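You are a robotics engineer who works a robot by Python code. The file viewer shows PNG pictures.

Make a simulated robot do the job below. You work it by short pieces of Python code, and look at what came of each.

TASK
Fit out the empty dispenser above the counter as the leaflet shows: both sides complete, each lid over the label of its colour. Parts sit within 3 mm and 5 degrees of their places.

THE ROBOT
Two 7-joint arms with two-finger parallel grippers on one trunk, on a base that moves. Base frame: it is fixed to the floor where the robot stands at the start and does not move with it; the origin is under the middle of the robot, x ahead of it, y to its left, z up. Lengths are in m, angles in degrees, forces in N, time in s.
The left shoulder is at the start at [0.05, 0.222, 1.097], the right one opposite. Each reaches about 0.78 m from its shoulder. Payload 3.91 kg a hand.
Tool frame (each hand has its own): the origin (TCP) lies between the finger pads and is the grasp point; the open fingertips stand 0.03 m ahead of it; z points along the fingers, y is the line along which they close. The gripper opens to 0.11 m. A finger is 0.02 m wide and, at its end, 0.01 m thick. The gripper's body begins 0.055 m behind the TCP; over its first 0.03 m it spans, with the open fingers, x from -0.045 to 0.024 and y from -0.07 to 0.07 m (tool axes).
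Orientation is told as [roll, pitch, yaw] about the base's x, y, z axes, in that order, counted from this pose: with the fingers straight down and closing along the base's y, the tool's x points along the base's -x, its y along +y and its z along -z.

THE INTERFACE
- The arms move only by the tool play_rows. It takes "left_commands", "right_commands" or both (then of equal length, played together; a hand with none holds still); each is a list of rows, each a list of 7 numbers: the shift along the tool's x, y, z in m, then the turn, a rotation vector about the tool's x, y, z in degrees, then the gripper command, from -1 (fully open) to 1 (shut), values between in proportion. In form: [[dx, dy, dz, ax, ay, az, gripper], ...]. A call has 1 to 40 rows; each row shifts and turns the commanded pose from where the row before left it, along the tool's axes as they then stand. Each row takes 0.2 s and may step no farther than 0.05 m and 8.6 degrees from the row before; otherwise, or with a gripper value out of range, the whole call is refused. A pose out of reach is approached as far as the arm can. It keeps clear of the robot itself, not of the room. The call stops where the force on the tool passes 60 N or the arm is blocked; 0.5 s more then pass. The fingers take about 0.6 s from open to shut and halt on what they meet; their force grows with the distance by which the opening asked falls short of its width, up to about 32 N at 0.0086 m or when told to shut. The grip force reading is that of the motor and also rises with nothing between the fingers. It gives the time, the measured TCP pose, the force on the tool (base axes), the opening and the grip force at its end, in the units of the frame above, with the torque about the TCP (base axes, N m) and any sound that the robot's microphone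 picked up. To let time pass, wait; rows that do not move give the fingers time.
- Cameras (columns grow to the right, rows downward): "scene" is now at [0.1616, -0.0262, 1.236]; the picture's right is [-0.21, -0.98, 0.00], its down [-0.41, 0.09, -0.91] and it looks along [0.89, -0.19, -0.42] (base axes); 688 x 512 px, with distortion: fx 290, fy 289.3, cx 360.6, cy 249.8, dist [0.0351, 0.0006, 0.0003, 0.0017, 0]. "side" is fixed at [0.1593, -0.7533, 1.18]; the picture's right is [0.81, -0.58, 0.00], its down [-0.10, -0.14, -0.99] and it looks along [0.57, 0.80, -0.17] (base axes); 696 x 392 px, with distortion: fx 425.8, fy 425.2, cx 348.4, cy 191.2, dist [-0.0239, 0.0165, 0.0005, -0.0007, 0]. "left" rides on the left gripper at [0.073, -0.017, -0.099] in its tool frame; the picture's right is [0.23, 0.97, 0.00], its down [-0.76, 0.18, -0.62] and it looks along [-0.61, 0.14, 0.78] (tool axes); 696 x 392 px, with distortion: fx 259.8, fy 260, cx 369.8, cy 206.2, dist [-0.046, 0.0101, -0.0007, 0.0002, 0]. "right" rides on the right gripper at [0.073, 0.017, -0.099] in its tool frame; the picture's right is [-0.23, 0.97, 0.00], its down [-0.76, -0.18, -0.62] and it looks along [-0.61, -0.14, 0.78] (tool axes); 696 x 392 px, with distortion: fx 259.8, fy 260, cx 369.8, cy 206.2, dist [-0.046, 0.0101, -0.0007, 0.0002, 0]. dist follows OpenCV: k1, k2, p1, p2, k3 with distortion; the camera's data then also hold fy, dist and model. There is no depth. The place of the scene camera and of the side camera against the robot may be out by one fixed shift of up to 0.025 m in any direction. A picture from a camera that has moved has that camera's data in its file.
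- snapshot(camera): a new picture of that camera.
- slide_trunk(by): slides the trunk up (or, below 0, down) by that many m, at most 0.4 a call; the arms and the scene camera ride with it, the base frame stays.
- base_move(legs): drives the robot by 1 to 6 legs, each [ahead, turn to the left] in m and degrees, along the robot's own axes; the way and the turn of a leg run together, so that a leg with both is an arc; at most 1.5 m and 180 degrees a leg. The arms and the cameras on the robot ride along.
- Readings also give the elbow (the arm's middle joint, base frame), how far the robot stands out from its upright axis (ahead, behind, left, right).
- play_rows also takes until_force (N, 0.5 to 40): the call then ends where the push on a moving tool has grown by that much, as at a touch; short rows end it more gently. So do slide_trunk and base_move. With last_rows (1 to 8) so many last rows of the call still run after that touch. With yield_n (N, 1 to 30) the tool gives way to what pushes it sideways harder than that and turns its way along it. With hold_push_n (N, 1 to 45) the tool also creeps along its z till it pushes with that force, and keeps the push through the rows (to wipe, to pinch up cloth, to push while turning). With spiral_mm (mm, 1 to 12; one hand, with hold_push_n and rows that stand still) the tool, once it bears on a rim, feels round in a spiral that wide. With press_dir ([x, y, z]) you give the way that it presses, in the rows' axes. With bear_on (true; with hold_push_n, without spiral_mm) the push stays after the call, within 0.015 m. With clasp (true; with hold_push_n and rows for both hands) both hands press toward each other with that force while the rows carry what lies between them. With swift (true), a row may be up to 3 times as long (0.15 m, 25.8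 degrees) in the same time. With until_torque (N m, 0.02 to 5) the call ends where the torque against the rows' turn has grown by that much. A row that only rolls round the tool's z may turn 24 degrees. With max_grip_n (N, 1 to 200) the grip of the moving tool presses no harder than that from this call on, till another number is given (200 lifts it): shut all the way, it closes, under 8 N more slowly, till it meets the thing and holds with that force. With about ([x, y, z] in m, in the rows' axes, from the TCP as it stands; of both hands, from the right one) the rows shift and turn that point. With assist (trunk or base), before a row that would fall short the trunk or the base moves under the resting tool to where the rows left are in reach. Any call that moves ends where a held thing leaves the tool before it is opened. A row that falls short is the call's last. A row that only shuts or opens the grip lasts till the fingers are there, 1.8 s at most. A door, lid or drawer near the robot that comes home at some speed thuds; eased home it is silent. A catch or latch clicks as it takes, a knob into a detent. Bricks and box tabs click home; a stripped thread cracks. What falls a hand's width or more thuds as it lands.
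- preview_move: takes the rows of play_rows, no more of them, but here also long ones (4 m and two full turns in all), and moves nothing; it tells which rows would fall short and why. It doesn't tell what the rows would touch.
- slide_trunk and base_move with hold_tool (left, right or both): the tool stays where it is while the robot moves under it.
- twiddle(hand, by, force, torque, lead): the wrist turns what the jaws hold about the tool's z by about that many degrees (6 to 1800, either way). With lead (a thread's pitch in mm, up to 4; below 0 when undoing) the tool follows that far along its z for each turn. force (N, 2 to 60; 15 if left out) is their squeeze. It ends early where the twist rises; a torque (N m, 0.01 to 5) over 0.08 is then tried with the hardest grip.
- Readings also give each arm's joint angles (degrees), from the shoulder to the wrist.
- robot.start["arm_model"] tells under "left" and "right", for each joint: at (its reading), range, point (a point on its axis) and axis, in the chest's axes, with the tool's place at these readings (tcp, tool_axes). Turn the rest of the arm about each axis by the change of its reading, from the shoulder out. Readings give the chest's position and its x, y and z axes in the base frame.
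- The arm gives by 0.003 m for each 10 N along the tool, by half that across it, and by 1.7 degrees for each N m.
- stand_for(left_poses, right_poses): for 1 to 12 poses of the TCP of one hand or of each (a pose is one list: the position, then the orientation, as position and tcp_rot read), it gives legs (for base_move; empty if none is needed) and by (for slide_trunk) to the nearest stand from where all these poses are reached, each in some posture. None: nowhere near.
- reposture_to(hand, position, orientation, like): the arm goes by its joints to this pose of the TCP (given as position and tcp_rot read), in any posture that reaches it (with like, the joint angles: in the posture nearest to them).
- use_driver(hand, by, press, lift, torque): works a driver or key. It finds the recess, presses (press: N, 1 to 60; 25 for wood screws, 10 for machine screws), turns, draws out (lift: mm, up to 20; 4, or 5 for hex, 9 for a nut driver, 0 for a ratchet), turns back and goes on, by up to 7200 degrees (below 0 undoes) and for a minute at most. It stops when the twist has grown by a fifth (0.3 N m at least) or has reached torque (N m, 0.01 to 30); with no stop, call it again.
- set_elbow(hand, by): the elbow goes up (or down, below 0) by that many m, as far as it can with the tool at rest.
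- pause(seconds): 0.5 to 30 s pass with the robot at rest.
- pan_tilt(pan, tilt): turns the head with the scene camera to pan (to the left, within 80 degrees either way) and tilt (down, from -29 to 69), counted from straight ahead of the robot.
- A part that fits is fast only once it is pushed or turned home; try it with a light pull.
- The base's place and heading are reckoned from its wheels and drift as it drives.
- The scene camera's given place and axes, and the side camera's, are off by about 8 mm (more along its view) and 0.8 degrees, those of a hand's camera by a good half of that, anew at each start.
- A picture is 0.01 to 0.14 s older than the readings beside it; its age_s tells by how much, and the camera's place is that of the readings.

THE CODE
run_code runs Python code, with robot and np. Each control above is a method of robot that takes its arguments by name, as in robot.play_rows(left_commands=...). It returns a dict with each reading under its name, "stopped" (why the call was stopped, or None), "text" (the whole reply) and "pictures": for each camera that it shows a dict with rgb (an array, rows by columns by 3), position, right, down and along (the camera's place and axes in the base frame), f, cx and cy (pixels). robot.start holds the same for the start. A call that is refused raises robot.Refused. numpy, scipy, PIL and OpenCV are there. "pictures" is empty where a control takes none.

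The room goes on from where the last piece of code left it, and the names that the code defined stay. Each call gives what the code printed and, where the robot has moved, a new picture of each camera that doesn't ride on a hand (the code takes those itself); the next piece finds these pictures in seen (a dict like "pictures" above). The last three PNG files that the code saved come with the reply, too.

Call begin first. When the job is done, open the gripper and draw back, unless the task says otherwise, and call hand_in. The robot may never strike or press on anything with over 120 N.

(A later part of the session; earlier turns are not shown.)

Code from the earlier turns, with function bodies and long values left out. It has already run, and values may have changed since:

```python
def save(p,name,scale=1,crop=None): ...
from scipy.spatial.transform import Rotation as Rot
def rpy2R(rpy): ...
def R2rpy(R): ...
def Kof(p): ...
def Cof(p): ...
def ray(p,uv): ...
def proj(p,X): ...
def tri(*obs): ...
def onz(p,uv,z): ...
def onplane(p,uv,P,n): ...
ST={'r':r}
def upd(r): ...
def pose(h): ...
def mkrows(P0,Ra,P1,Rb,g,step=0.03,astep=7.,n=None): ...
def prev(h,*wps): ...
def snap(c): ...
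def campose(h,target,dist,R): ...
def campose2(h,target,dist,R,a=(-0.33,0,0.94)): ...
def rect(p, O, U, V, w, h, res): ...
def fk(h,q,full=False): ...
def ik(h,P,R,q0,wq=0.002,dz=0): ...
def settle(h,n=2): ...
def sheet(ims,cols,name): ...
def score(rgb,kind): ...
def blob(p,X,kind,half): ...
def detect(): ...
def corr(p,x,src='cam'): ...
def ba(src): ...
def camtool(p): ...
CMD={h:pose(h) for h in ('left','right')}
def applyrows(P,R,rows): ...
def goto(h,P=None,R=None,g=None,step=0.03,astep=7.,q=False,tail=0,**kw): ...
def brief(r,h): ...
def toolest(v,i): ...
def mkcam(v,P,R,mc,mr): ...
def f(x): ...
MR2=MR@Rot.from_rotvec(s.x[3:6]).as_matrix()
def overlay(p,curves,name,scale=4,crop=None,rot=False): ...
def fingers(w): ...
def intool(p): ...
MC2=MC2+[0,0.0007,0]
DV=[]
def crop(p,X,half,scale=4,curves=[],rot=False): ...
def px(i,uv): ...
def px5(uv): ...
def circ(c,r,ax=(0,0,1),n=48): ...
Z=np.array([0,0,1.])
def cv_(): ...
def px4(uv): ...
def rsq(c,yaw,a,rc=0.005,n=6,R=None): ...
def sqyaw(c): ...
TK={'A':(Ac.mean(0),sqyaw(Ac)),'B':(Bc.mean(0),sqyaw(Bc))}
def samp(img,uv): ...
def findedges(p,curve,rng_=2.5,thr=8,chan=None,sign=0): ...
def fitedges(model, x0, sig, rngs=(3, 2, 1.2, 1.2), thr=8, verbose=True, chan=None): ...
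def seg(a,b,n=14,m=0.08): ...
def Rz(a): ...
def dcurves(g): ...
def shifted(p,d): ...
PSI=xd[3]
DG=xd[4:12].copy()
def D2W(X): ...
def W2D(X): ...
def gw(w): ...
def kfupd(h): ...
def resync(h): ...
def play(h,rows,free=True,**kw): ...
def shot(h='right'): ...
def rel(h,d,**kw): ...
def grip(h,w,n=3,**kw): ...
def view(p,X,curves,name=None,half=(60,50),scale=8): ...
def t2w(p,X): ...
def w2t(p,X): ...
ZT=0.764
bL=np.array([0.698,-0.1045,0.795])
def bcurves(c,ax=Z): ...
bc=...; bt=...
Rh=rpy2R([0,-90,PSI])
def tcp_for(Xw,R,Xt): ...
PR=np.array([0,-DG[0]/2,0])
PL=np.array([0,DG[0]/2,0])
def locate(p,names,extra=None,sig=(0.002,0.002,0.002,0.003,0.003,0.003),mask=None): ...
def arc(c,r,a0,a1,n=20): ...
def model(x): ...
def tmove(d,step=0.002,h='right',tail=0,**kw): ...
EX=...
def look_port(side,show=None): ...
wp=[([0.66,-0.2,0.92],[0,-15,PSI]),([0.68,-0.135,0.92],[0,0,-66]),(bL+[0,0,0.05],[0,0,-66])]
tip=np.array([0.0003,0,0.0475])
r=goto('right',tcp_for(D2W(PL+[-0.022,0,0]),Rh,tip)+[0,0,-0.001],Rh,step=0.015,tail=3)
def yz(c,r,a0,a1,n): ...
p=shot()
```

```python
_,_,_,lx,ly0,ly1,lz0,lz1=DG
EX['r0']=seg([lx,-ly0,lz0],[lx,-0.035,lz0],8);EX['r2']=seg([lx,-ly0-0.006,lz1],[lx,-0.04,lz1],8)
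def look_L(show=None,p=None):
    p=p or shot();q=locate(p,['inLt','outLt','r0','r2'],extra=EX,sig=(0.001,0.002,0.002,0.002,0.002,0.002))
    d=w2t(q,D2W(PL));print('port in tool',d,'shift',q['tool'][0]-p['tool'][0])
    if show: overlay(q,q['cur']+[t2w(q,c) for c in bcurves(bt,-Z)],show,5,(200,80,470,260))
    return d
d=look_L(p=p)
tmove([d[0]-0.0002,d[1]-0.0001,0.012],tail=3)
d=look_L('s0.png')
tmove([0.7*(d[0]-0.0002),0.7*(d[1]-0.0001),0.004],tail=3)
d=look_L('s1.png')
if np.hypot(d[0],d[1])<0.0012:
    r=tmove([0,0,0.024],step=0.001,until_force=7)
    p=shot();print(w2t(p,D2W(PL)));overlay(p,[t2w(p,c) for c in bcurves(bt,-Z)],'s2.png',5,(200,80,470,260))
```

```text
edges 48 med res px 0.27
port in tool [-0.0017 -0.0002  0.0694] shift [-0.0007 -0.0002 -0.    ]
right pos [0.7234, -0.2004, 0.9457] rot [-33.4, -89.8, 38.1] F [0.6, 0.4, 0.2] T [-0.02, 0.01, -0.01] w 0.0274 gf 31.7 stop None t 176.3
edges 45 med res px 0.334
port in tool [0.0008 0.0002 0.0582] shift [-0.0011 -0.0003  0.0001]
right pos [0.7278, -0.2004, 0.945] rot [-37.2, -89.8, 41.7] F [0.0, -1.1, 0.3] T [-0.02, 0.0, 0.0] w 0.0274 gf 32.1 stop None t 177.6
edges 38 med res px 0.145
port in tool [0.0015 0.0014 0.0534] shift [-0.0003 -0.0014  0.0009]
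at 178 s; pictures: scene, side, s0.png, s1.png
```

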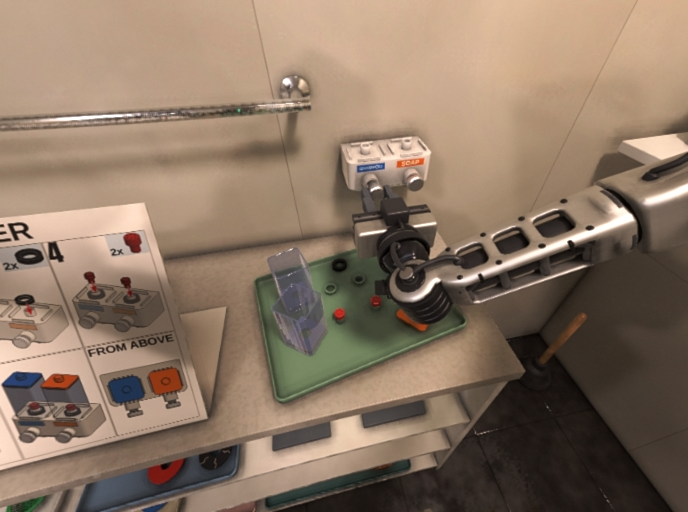

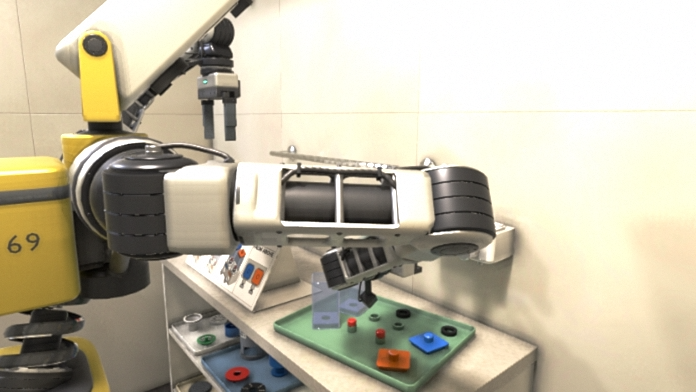

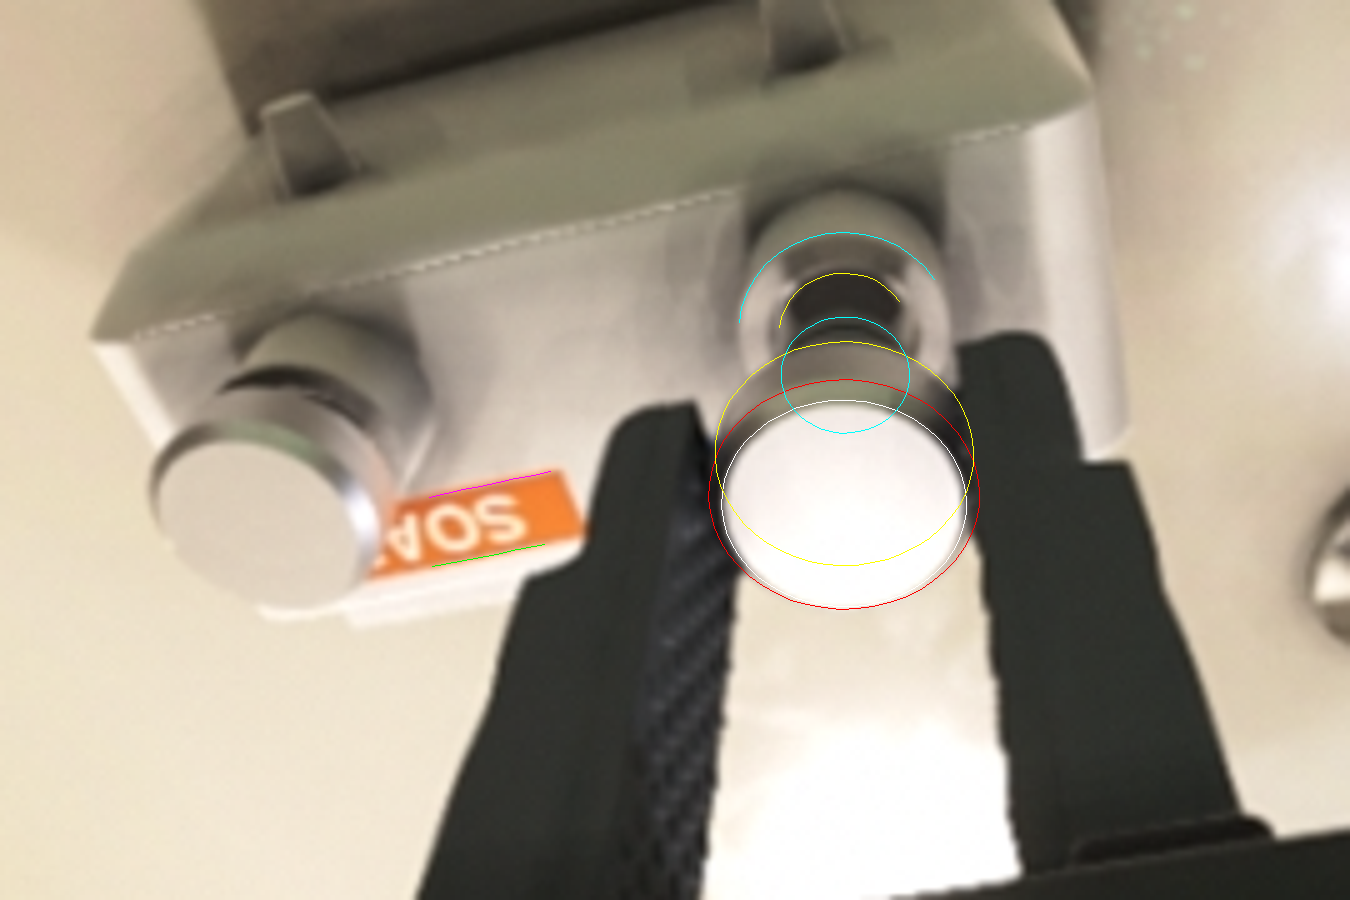

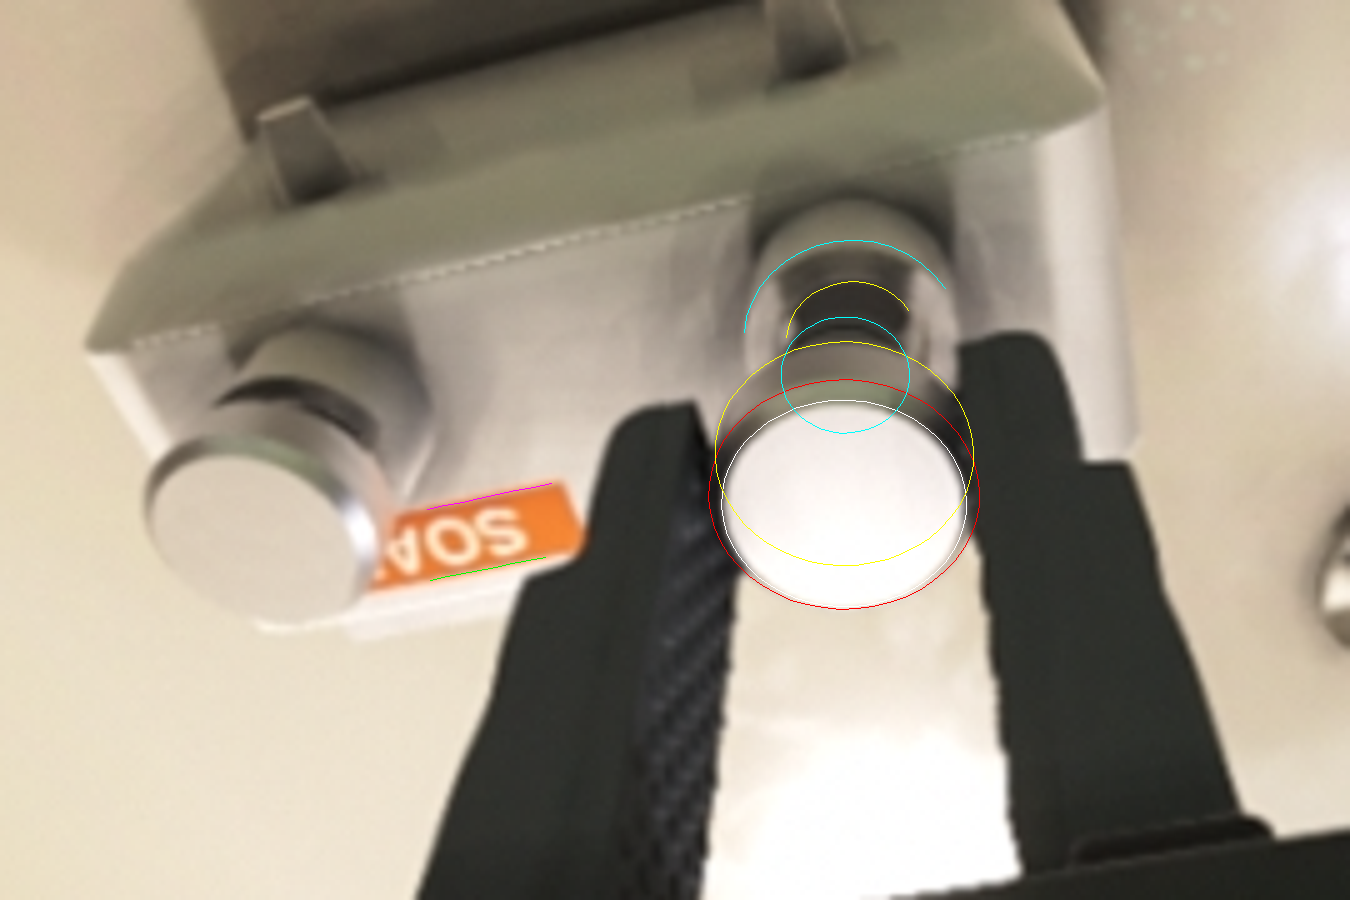

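```python
tmove([0.001,0.0009,0.001],tail=3)
d=look_L('s1.png')
if np.hypot(d[0]-0.0002,d[1])<0.0014:
    r=tmove([0,0,0.024],step=0.001,until_force=7)
    p=shot();print(w2t(p,D2W(PL)));overlay(p,[t2w(p,c) for c in bcurves(bt,-Z)],'s2.png',5,(200,80,470,260))
```

```text
right pos [0.7293, -0.2, 0.9455] rot [-36.2, -89.8, 40.9] F [0.5, 0.9, 0.1] T [-0.05, 0.0, 0.0] w 0.0274 gf 32.2 stop None t 178.5
edges 33 med res px 0.096
port in tool [ 0.0015 -0.0004  0.0518] shift [-0.0002 -0.0004  0.0015]
right pos [0.744, -0.1988, 0.9442] rot [-55.3, -89.9, 59.8] F [-2.2, -2.5, -0.1] T [-0.03, -0.05, -0.03] w 0.0274 gf 32.2 stop stopped in row 21 (right hand): the force on the tool changed by as much as was asked; the commanded pose now lies on the row's line, as far along as the tool got t 183.3
   > heard: snap
   > stopped in row 21 (right hand): the force on the tool changed by as much as was asked; the commanded pose now lies on the row's line, as far along as the tool got
[-0.0001 -0.0005  0.0365]
at 183 s; pictures: scene, side, s1.png, s2.png
```

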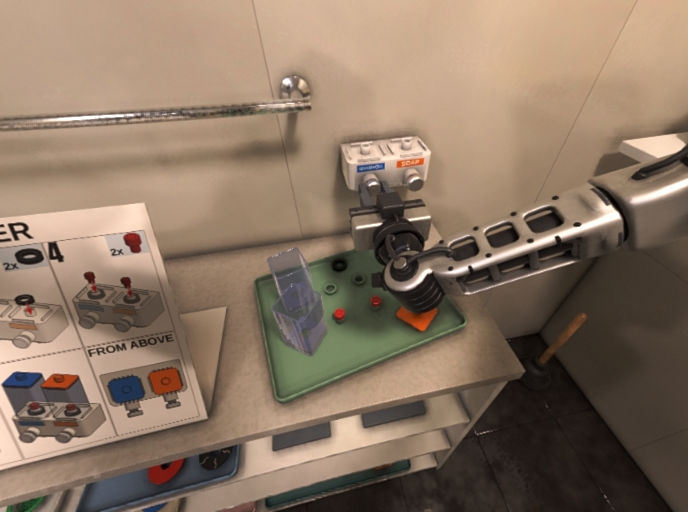

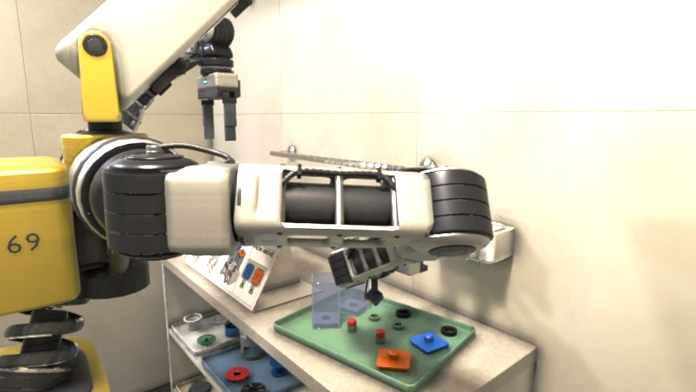

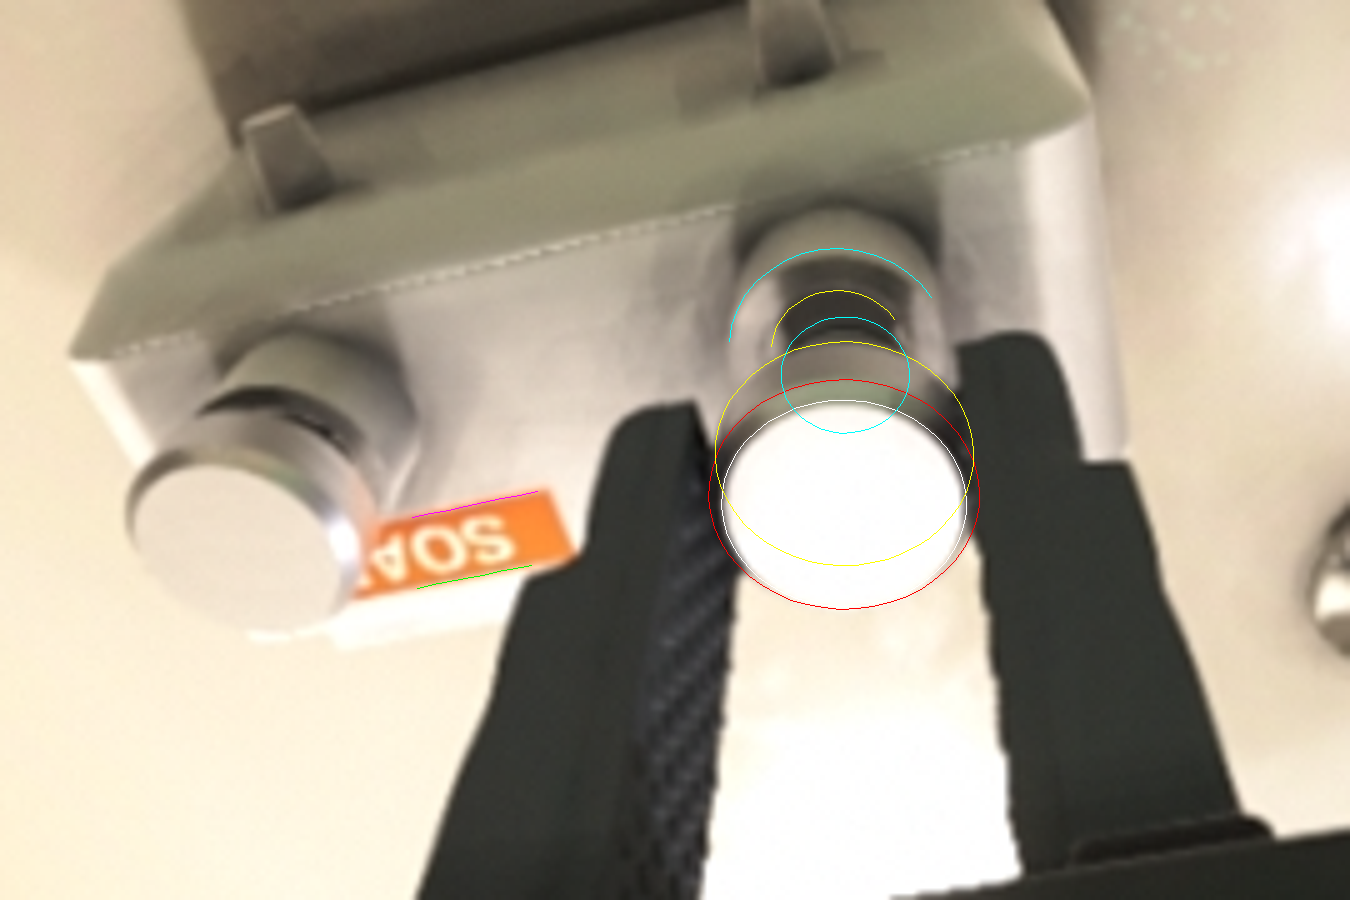

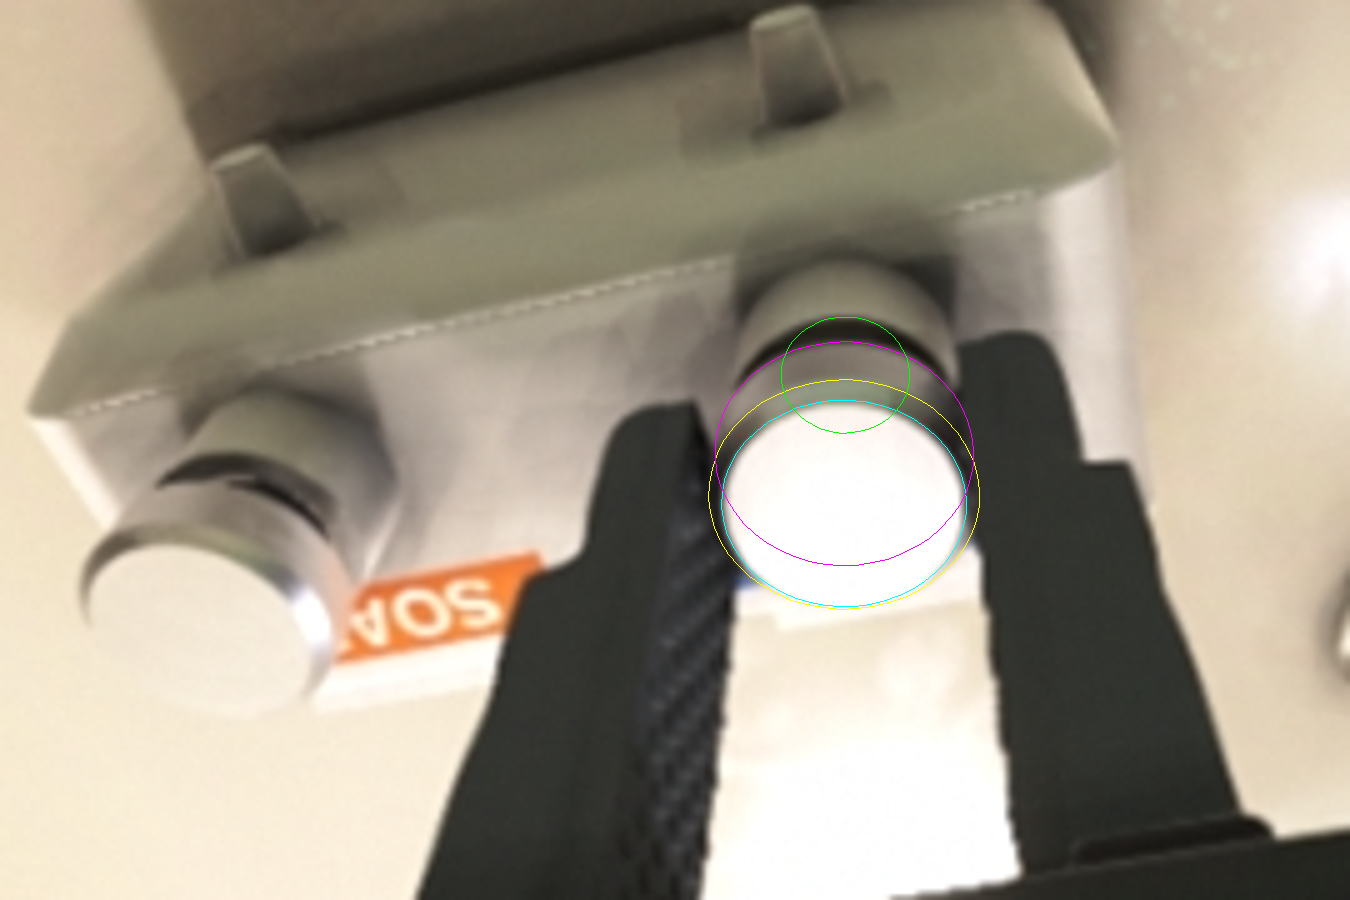

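```python
r=tmove([0,0,0.004],step=0.0005,until_force=8)
r=tmove([0,0,-0.002],step=0.0005,tail=3,free=False)
tmove([0,0,0.001],free=False,q=True)
grip('right',0.046,3);resync('right')
tmove([0,0,-0.05],step=0.015,q=True)
goto('right',[0.68,-0.235,0.96],[0,-75,PSI],g=-1,tail=3);UV=[shot()]
goto('right',[0.70,-0.235,1.04],[0,-40,PSI],tail=3);UV.append(shot())
r=goto('right',[0.77,-0.24,1.06],[0,-10,PSI],tail=3);UV.append(shot());print(r['right_joint angles'])
for i in range(3): overlay(UV[i],[],'s%d.png'%i,4,(260,40,640,290))
```

```text
right pos [0.7441, -0.199, 0.9441] rot [-65.8, -89.8, 70.9] F [-3.6, -0.7, -1.7] T [0.0, -0.03, 0.01] w 0.0274 gf 32.2 stop stopped in row 9 (right hand): the force on the tool changed by as much as was asked; the commanded pose now lies on the row's line, as far along as the tool got t 185.8
   > stopped in row 9 (right hand): the force on the tool changed by as much as was asked; the commanded pose now lies on the row's line, as far along as the tool got
right pos [0.7441, -0.1989, 0.9441] rot [-61.7, -89.7, 66.7] F [2.3, -0.1, -1.8] T [0.0, -0.04, 0.24] w 0.0274 gf 32.5 stop None t 187.5
right pos [0.7437, -0.1991, 0.9435] rot [-61.4, -89.7, 65.8] F [0.7, 1.0, -0.6] T [-0.01, 0.04, 0.0] w 0.0463 gf 0.2 stop None t 188.9
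right pos [0.6808, -0.2371, 0.9608] rot [1.0, -75.2, 3.8] F [-0.4, -0.7, -0.2] T [0.02, -0.03, 0.02] w 0.1098 gf 0.2 stop None t 191.4
right pos [0.7, -0.2329, 1.0387] rot [0.1, -40.0, 4.8] F [-0.2, 0.4, -1.0] T [0.01, -0.04, 0.01] w 0.1098 gf 0.1 stop None t 193.3
right pos [0.77, -0.2394, 1.0593] rot [0.3, -10.1, 4.9] F [-0.1, 0.3, -0.1] T [0.0, -0.02, 0.02] w 0.1098 gf 0.1 stop None t 195.0
[113.0, 24.4, -102.6, 64.5, 104.3, -88.2, 35.9]
at 195 s; pictures: scene, side, s0.png, s1.png, s2.png
```

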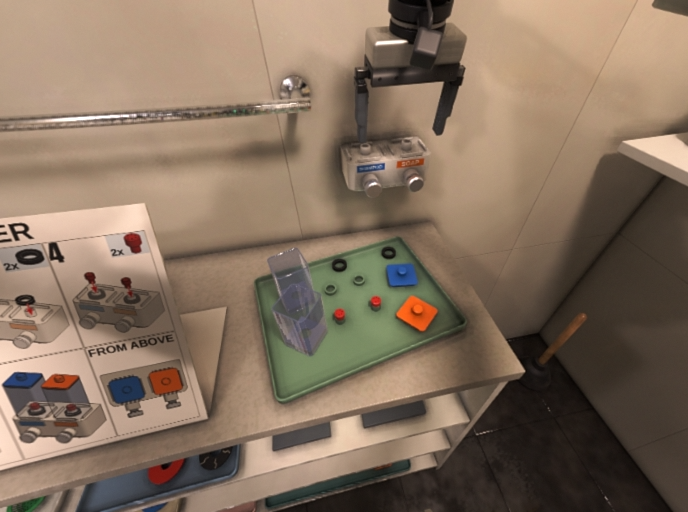

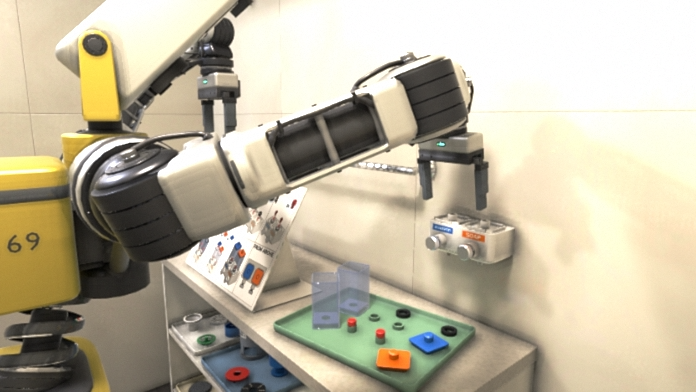

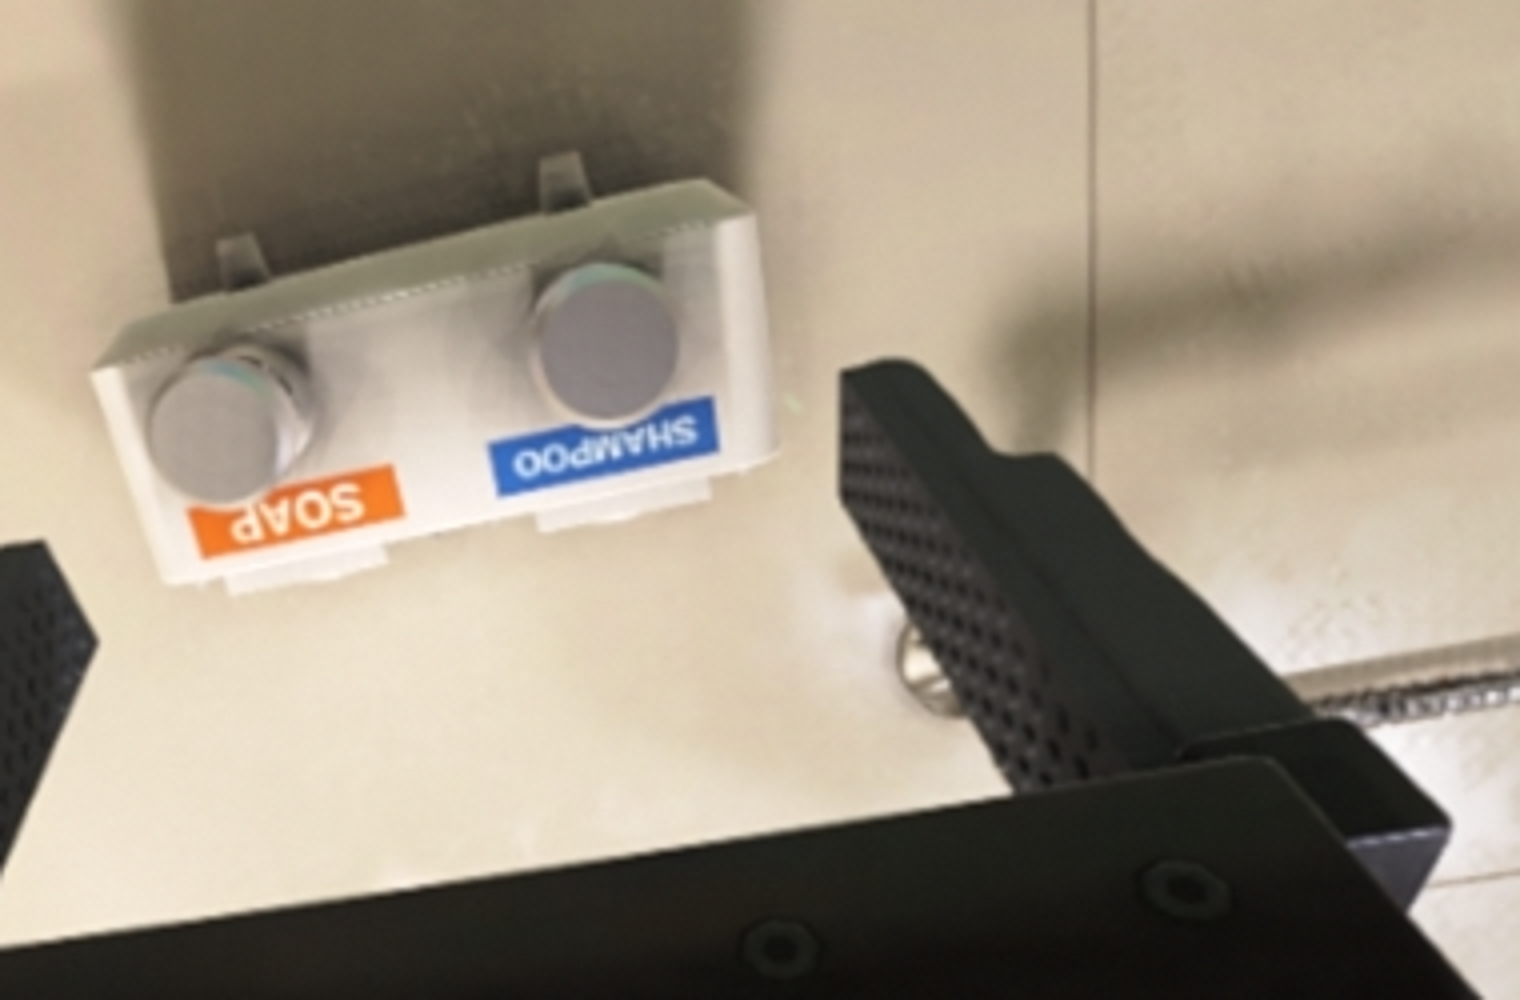

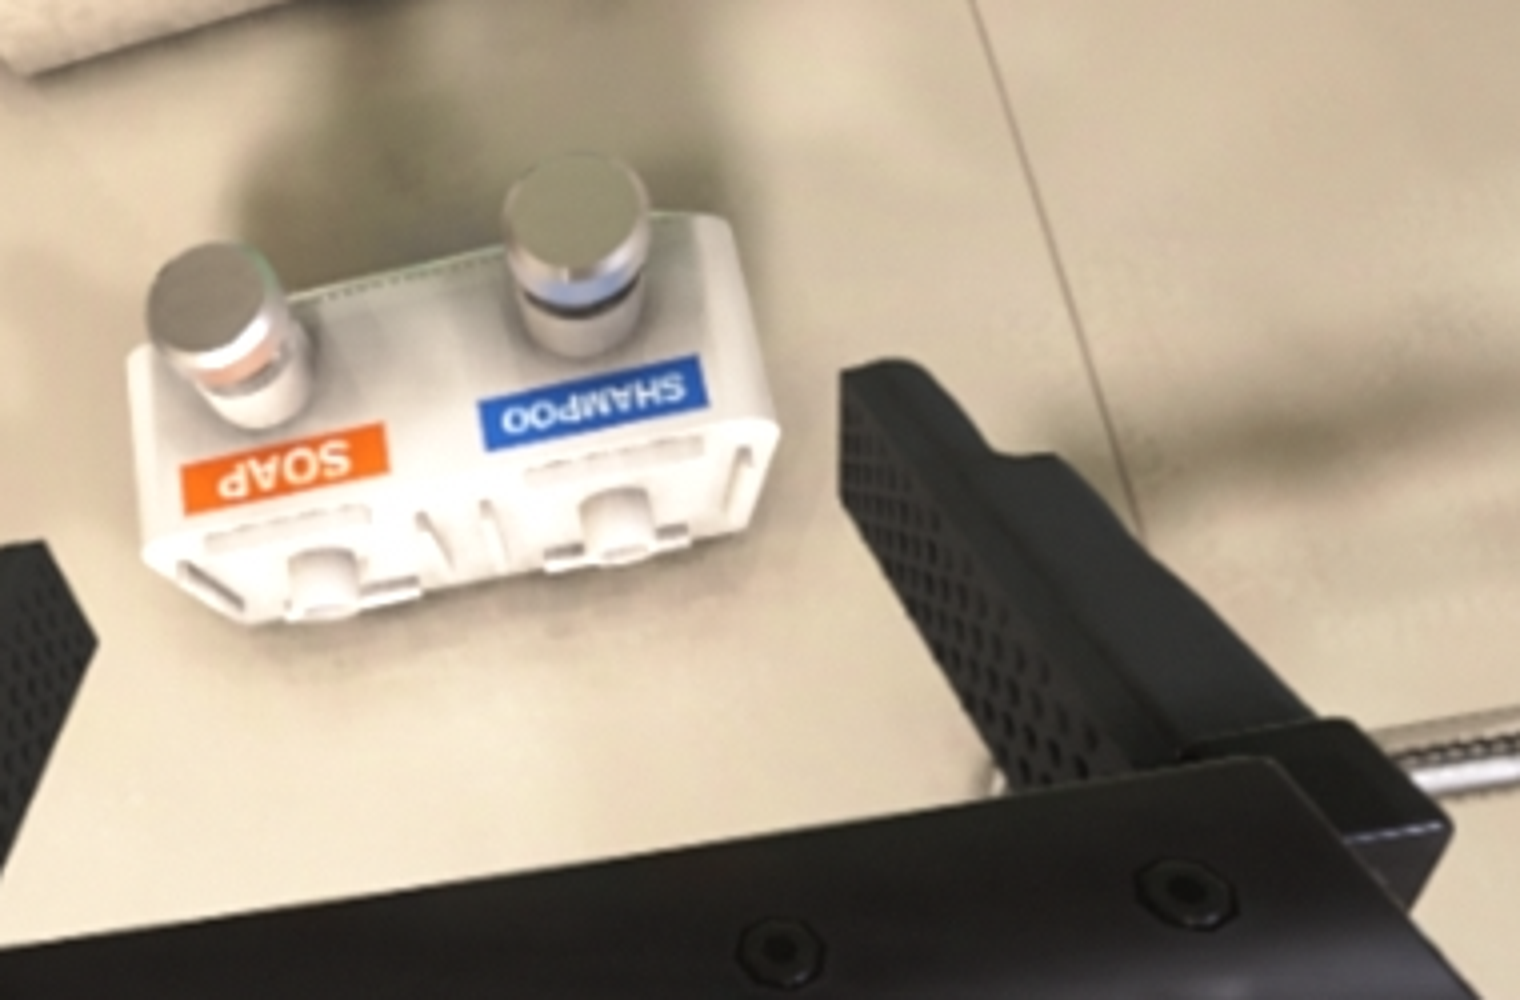

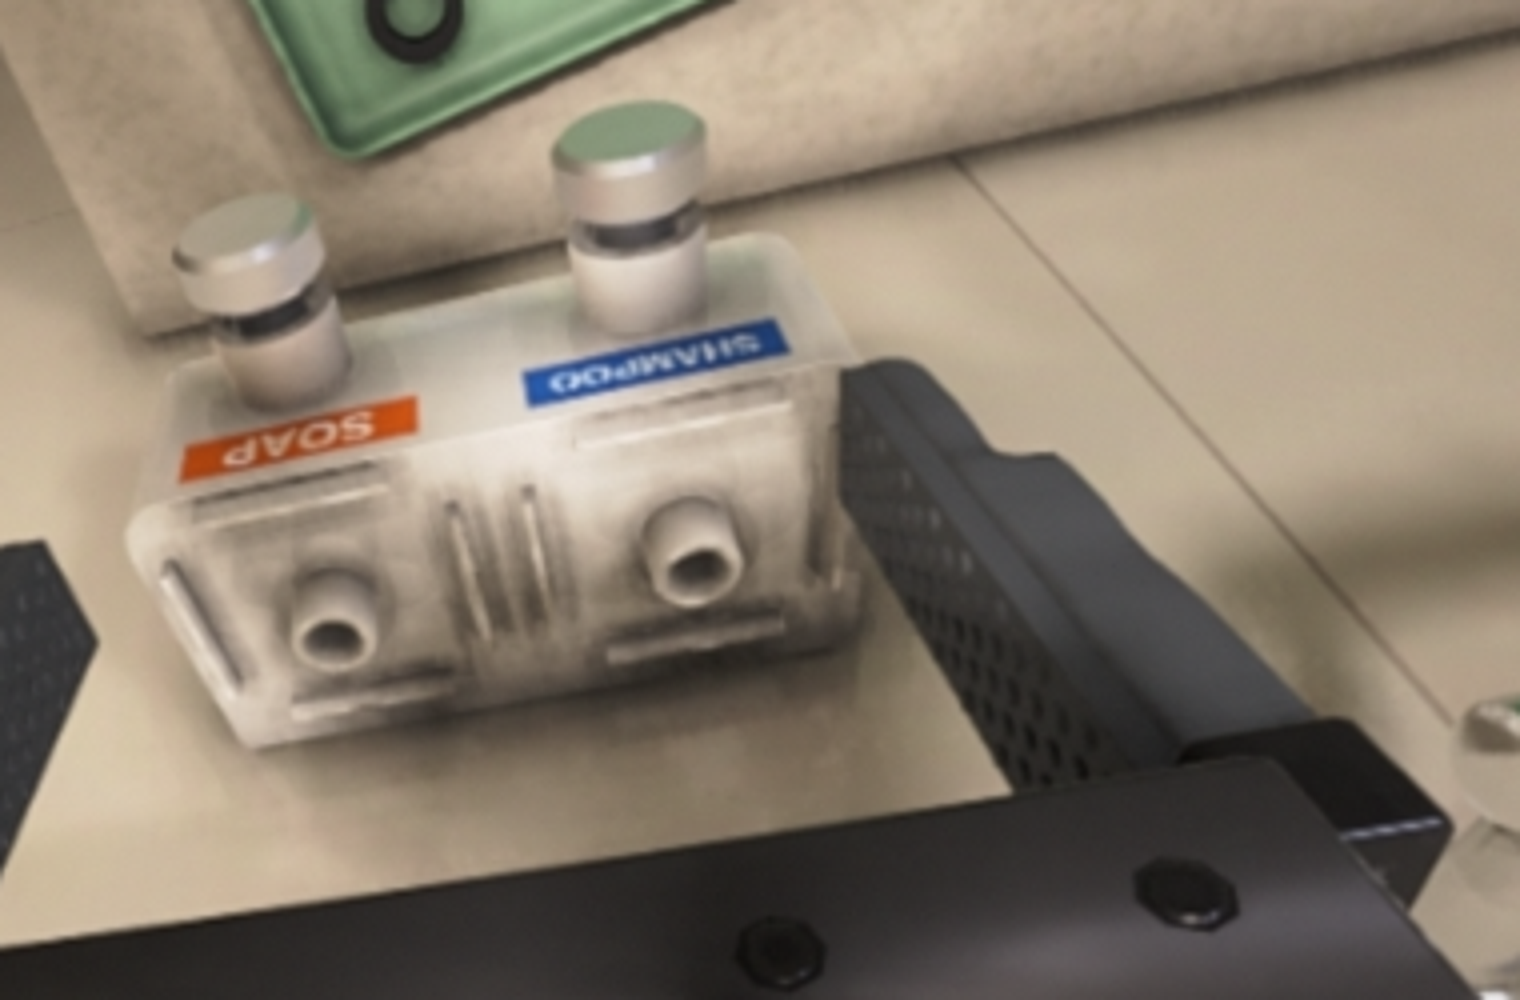

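```python
LAB=['lab%s%d'%(o,j) for o in 'LR' for j in range(4)]
TV=[locate(v,LAB) for v in (DV[0],UV[2],DV[1],UV[1])]
def pxu(uv): return np.array(uv)/4+[260,40]-0.5
for k,a_,b_ in [('sL',(603,419),(696,571)),('sR',(354,464),(332,638))]:
    X,e=tri((TV[0],px(0,a_)),(TV[1],pxu(b_)),(TV[2],px(1,pk0)) if False else (TV[3],pxu((630,555) if k=='sL' else (330,612))));print(k,W2D(X),e)
pr=mkcam(UV[0],np.array([0.6697,-0.2492,0.9444]),Rh,MC2,MR2)
X,e=tri((pr,(508,191)),(seen['scene'],(311,104)));print('rail end',X,W2D(X),e)
print('ports by scene',proj(seen['scene'],D2W([PL+[-0.0178,0,0],PR+[-0.0178,0,0]])))
print('wall',W2D(tri((TV[0],px(0,(290,518))),(TV[1],pxu((247,747))),(TV[3],pxu((243,625))))[0]))
def scurves(g):
    sx,sz,ri,ro,tz=g;C={}
    for nm,s_ in(('L',1),('R',-1)):
        c=np.array([sx,s_*DG[0]/2,sz]);C['si'+nm]=circ(c,ri,n=28);C['so'+nm]=circ(c,ro,n=28);C['sb'+nm]=circ([sx,s_*DG[0]/2,tz],ro,n=28)
    return C
def model(x):
    C=scurves(np.r_[x,0.036]);return [(v,D2W(C[k])) for v in TV[:2] for k in C if k[1]!='b']
x=fitedges(model,[0.046,0.0505,0.005,0.0085],[0.002,0.001,0.002,0.002],rngs=(2,1.2,1));print(x)
SG=np.r_[x,0.036]
def rails(tz=0.036,h=0.004):
    return [rsq([SG[0],s_*DG[0]/2,tz],0,0.057,0.001) for s_ in(1,-1)]
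sheet([view(v,D2W([0.04,0,0.04]),[D2W(c) for c in list(scurves(SG).values())+rails()],None,(100,55),4) for v in TV],2,'s0.png')
```

```text
edges 76 med res px 0.07
edges 75 med res px 0.076
edges 76 med res px 0.061
edges 76 med res px 0.052
sL [0.0455 0.0383 0.0508] [0.0008 0.0011 0.0012]
sR [ 0.0443 -0.0367  0.051 ] [0.0012 0.0008 0.0006]
rail end [ 0.7825 -0.1098  1.0545] [0.0092 0.1239 0.1101] [0.0057 0.0057]
ports by scene [[374.9612 173.9668]
 [417.7402 168.7591]]
wall [ 0.0932 -0.0753  0.0362]
edges 195 med res px 0.193
[0.0482 0.0496 0.0061 0.009 ]
at 195 s; pictures: s0.png
```

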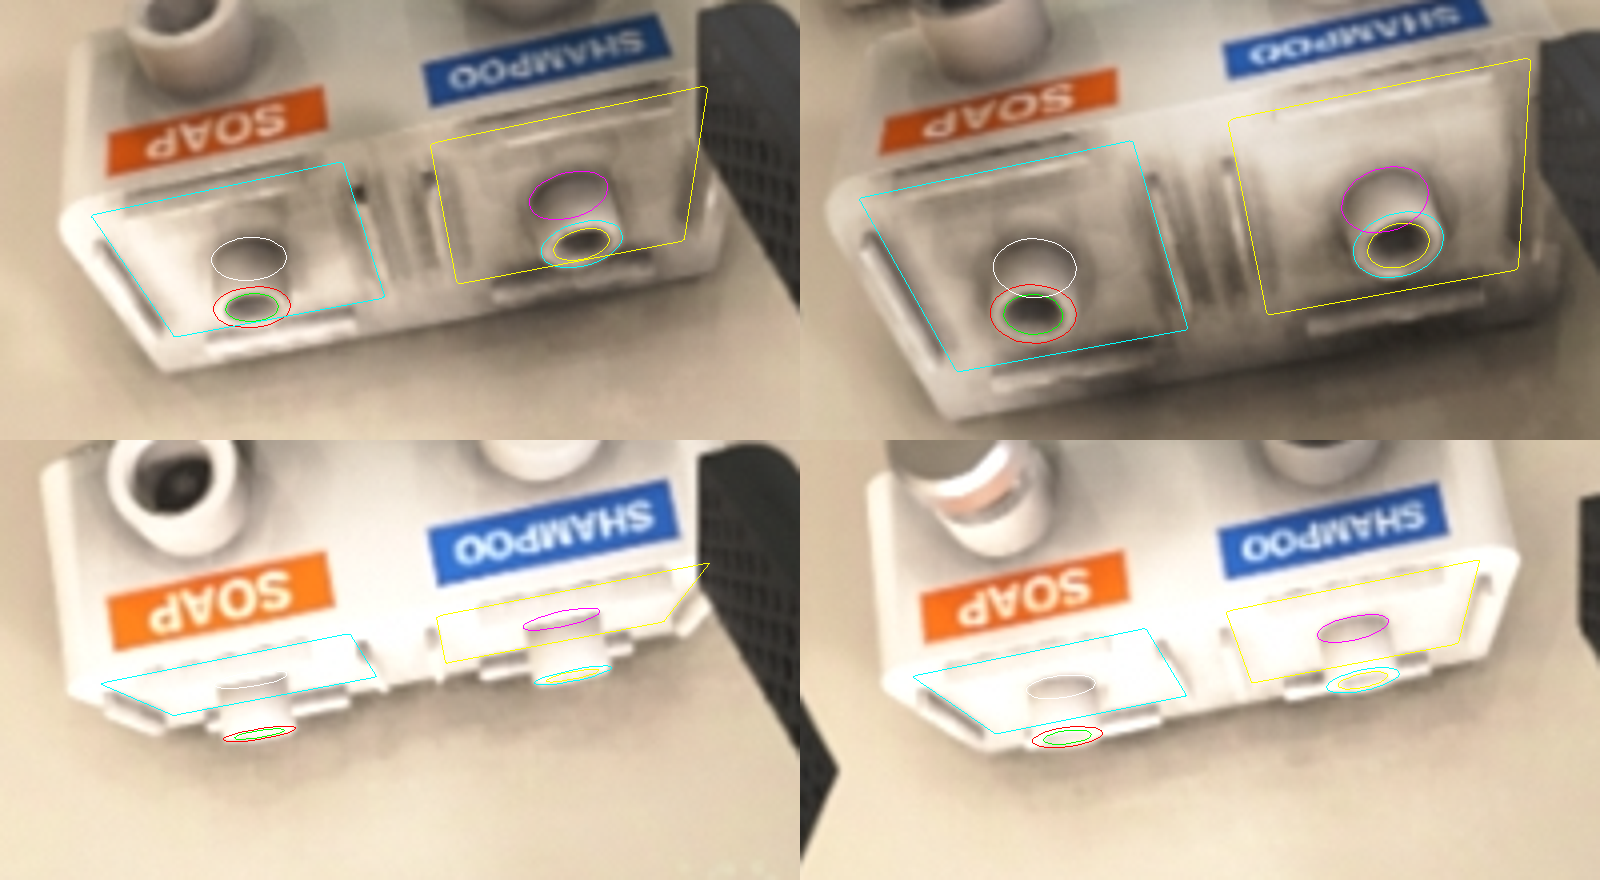

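```python
SG=np.array([0.0478,0.0497,0.0057,0.0086,0.036])
def boxpts(x,y,z,d=0.006):
    g=[np.linspace(a,b,max(2,int(np.ceil((b-a)/d))+1)) for a,b in(x,y,z)]
    return np.array(np.meshgrid(*g)).reshape(3,-1).T
def handpts(w):
    P={}
    P['fing']=np.vstack([boxpts((-0.01,0.01),sorted((s*w/2,s*(w/2+t))),z) for s in(1,-1) for t,z in((0.01,(0.003,0.03)),(0.019,(-0.055,0.003)))])
    hw=max(0.062,w/2+0.02)
    P['body']=boxpts((-0.045,0.024),(-hw,hw),(-0.115,-0.055),0.008)
    b=boxpts((-0.05,0.05),(-0.05,0.05),(-0.24,-0.115),0.01);P['wrist']=b[np.hypot(b[:,0],b[:,1])<np.where(b[:,2]<-0.15,0.051,0.041)]
    b=boxpts((-0.025,0.025),(-0.025,0.025),(-0.025,0.025));P['cam']=b[np.linalg.norm(b,axis=1)<0.027]+[0.079,0.018,-0.107]
    return P
def sdbox(P,c,yaw,half):
    q=np.abs((P-c)@Rz(yaw))-half;return np.linalg.norm(np.maximum(q,0),axis=1)+np.minimum(q.max(1),0)
OB={'tankA':(TK['A'][0]-0.049*Z,TK['A'][1],[0.028,0.028,0.05]),'tankB':(TK['B'][0]-0.049*Z,TK['B'][1],[0.028,0.028,0.05]),
'disp':(D2W([0.054,0,0.008]),PSI,[0.04,0.076,0.028]),'nozz':(D2W([0.048,0,-0.026]),PSI,[0.007,0.045,0.008]),
'btnL':(D2W(PL+[-0.002,0,0]),PSI,[0.016,0.0145,0.0145]),'btnR':(D2W(PR+[-0.002,0,0]),PSI,[0.016,0.0145,0.0145]),
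'wall':(D2W([0.193,0,0]),PSI,[0.1,2,2]),'rail':(D2W([0.05,0.42,0.117]),PSI,[0.045,0.3,0.02]),
'vR':(np.array([0.648,-0.186,0.776]),0,[0.01,0.01,0.012]),'vL':(np.array([0.629,-0.118,0.776]),0,[0.01,0.01,0.012]),
'lidO':(np.array([0.62,-0.256,0.775]),45,[0.028,0.028,0.011]),'lidB':(np.array([0.712,-0.25,0.775]),15,[0.028,0.028,0.011]),'tray':(np.array([0.66,-0.15,0.714]),0,[0.3,0.3,0.05])}
def clear(P,R,w,skip=(),lim=0.03):
    R=np.array(R,float)
    if R.shape==(3,):R=rpy2R(R)
    out=[]
    for hn,pts in handpts(w).items():
        W=np.array(P)+pts@R.T
        for on,(c,y,hf) in OB.items():
            if on in skip: continue
            d=sdbox(W,c,y,np.array(hf)).min()
            if d<lim: out.append((round(d*1000),hn,on))
    return sorted(out)
gR=np.array([0.783,-0.2367,ZT]);gL=np.array([0.7606,-0.1262,ZT])
def ringpose(g,pitch,yaw,dz=0.001,ahead=0.003):
    R=rpy2R([0,pitch,yaw]);return tcp_for(g+dz*Z-ahead*Rz(yaw)[:,0],R,[0.01,0,0.03]),R
for nm,g in(('R',gR),('L',gL)):
    for pitch in(-25,-30,-35):
        for yaw in((PSI,20) if nm=='R' else(30,45,60)):
            print(nm,pitch,yaw,clear(*ringpose(g,pitch,yaw),0.044,('tray',)))
for pitch in(-25,-30):
    P,R=ringpose(D2W([SG[0],DG[0]/2,0.036]),pitch,PSI);print(clear(P,R,0.036),P)
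```

```text
R -25 4.638023888892379 [(10, 'body', 'btnL'), (10, 'body', 'btnR'), (14, 'wrist', 'btnR'), (18, 'wrist', 'btnL'), (24, 'fing', 'lidB'), (28, 'body', 'disp')]
R -25 20 [(7, 'wrist', 'btnR'), (10, 'body', 'btnR'), (11, 'body', 'btnL'), (13, 'body', 'disp'), (25, 'wrist', 'btnL'), (26, 'fing', 'lidB')]
R -30 4.638023888892379 [(16, 'body', 'btnL'), (16, 'body', 'btnR'), (21, 'fing', 'lidB'), (27, 'wrist', 'btnR'), (30, 'wrist', 'btnL')]
R -30 20 [(12, 'body', 'btnR'), (21, 'body', 'btnL'), (21, 'wrist', 'btnR'), (22, 'fing', 'lidB'), (25, 'body', 'disp')]
R -35 4.638023888892379 [(18, 'fing', 'lidB'), (28, 'body', 'btnL'), (28, 'body', 'btnR'), (28, 'cam', 'lidO')]
R -35 20 [(19, 'body', 'btnR'), (19, 'fing', 'lidB'), (26, 'cam', 'lidO')]
L -25 30 [(10, 'body', 'btnL'), (15, 'body', 'disp'), (18, 'body', 'tankB'), (19, 'wrist', 'btnL')]
L -25 45 [(4, 'wrist', 'btnL'), (5, 'body', 'disp'), (10, 'body', 'btnL'), (18, 'body', 'tankB'), (24, 'body', 'nozz')]
L -25 60 [(-7, 'wrist', 'btnL'), (5, 'body', 'disp'), (17, 'body', 'btnL'), (20, 'body', 'nozz'), (20, 'wrist', 'disp'), (24, 'body', 'tankB'), (27, 'wrist', 'btnR')]
L -30 30 [(12, 'body', 'btnL'), (18, 'body', 'tankB'), (26, 'body', 'disp')]
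L -30 45 [(11, 'body', 'disp'), (12, 'body', 'btnL'), (16, 'wrist', 'btnL'), (22, 'body', 'tankB')]
L -30 60 [(-3, 'wrist', 'btnL'), (6, 'body', 'disp'), (12, 'body', 'btnL'), (20, 'body', 'nozz'), (22, 'wrist', 'btnR'), (29, 'body', 'tankB'), (29, 'wrist', 'disp')]
L -35 30 [(16, 'body', 'btnL'), (19, 'body', 'tankB'), (24, 'cam', 'vR')]
L -35 45 [(15, 'body', 'btnL'), (21, 'body', 'disp'), (25, 'body', 'tankB'), (26, 'cam', 'vR'), (27, 'wrist', 'btnL')]
L -35 60 [(6, 'wrist', 'btnL'), (9, 'body', 'disp'), (15, 'body', 'btnL'), (22, 'wrist', 'btnR'), (24, 'body', 'nozz'), (26, 'cam', 'lidB')]
[(1, 'fing', 'disp'), (20, 'body', 'rail')] [ 0.8212 -0.1929  1.0128]
[(1, 'fing', 'disp'), (20, 'body', 'rail')] [ 0.8185 -0.1932  1.0124]
at 195 s; pictures: none, as the robot has not moved
```

```python
def safe(wps,w,skip=(),lim=0.012):
    P0,Ra=CMD['right'];worst={}
    for P,R in wps:
        R=np.array(R,float)
        if R.shape==(3,):R=rpy2R(R)
        P=np.array(P,float);rv=Rot.from_matrix(Ra.T@R).as_rotvec()
        for t in np.linspace(0,1,6)[1:]:
            for d,hn,on in clear(P0+(P-P0)*t,Ra@Rot.from_rotvec(rv*t).as_matrix(),w,skip,lim):
                worst[(hn,on)]=min(d,worst.get((hn,on),99))
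        P0,Ra=P,R
    print('clearance<lim:',worst);return worst
def path(wps,w=None,skip=(),minc=4,tail=3,step=0.03):
    ww=max(ST['r']['right_grip_width'],w or 0)
    worst=safe(wps,ww,skip)
    assert all(d>=minc for d in worst.values())
    for i,(P,R) in enumerate(wps):
        last=i==len(wps)-1
        r=goto('right',P,R,g=None if w is None else gw(w),q=not last,tail=tail if last else 0,step=step)
        assert not r['stopped']
    return r
Pg,Rg=ringpose(gR,-30,PSI)
path([([0.69,-0.24,1.03],Rg),([0.68,-0.245,0.88],Rg),(Pg-0.035*Rg[:,2],Rg)],0.046)
p=shot()
def gcurves(c,ro=0.016,ri=0.009,h=0.007,ax=Z): return [circ(c+h*ax,ro,ax),circ(c+h*ax,ri,ax),circ(c,ro,ax)]
view(p,gR,gcurves(gR),'s0.png',(60,45),10)
```

```text
clearance<lim: {}
right pos [0.7546, -0.2362, 0.8259] rot [0.0, -30.0, 4.7] F [-0.6, 0.0, -0.1] T [0.0, 0.0, 0.04] w 0.0458 gf 0.0 stop None t 199.2
at 199 s; pictures: scene, side, s0.png
```

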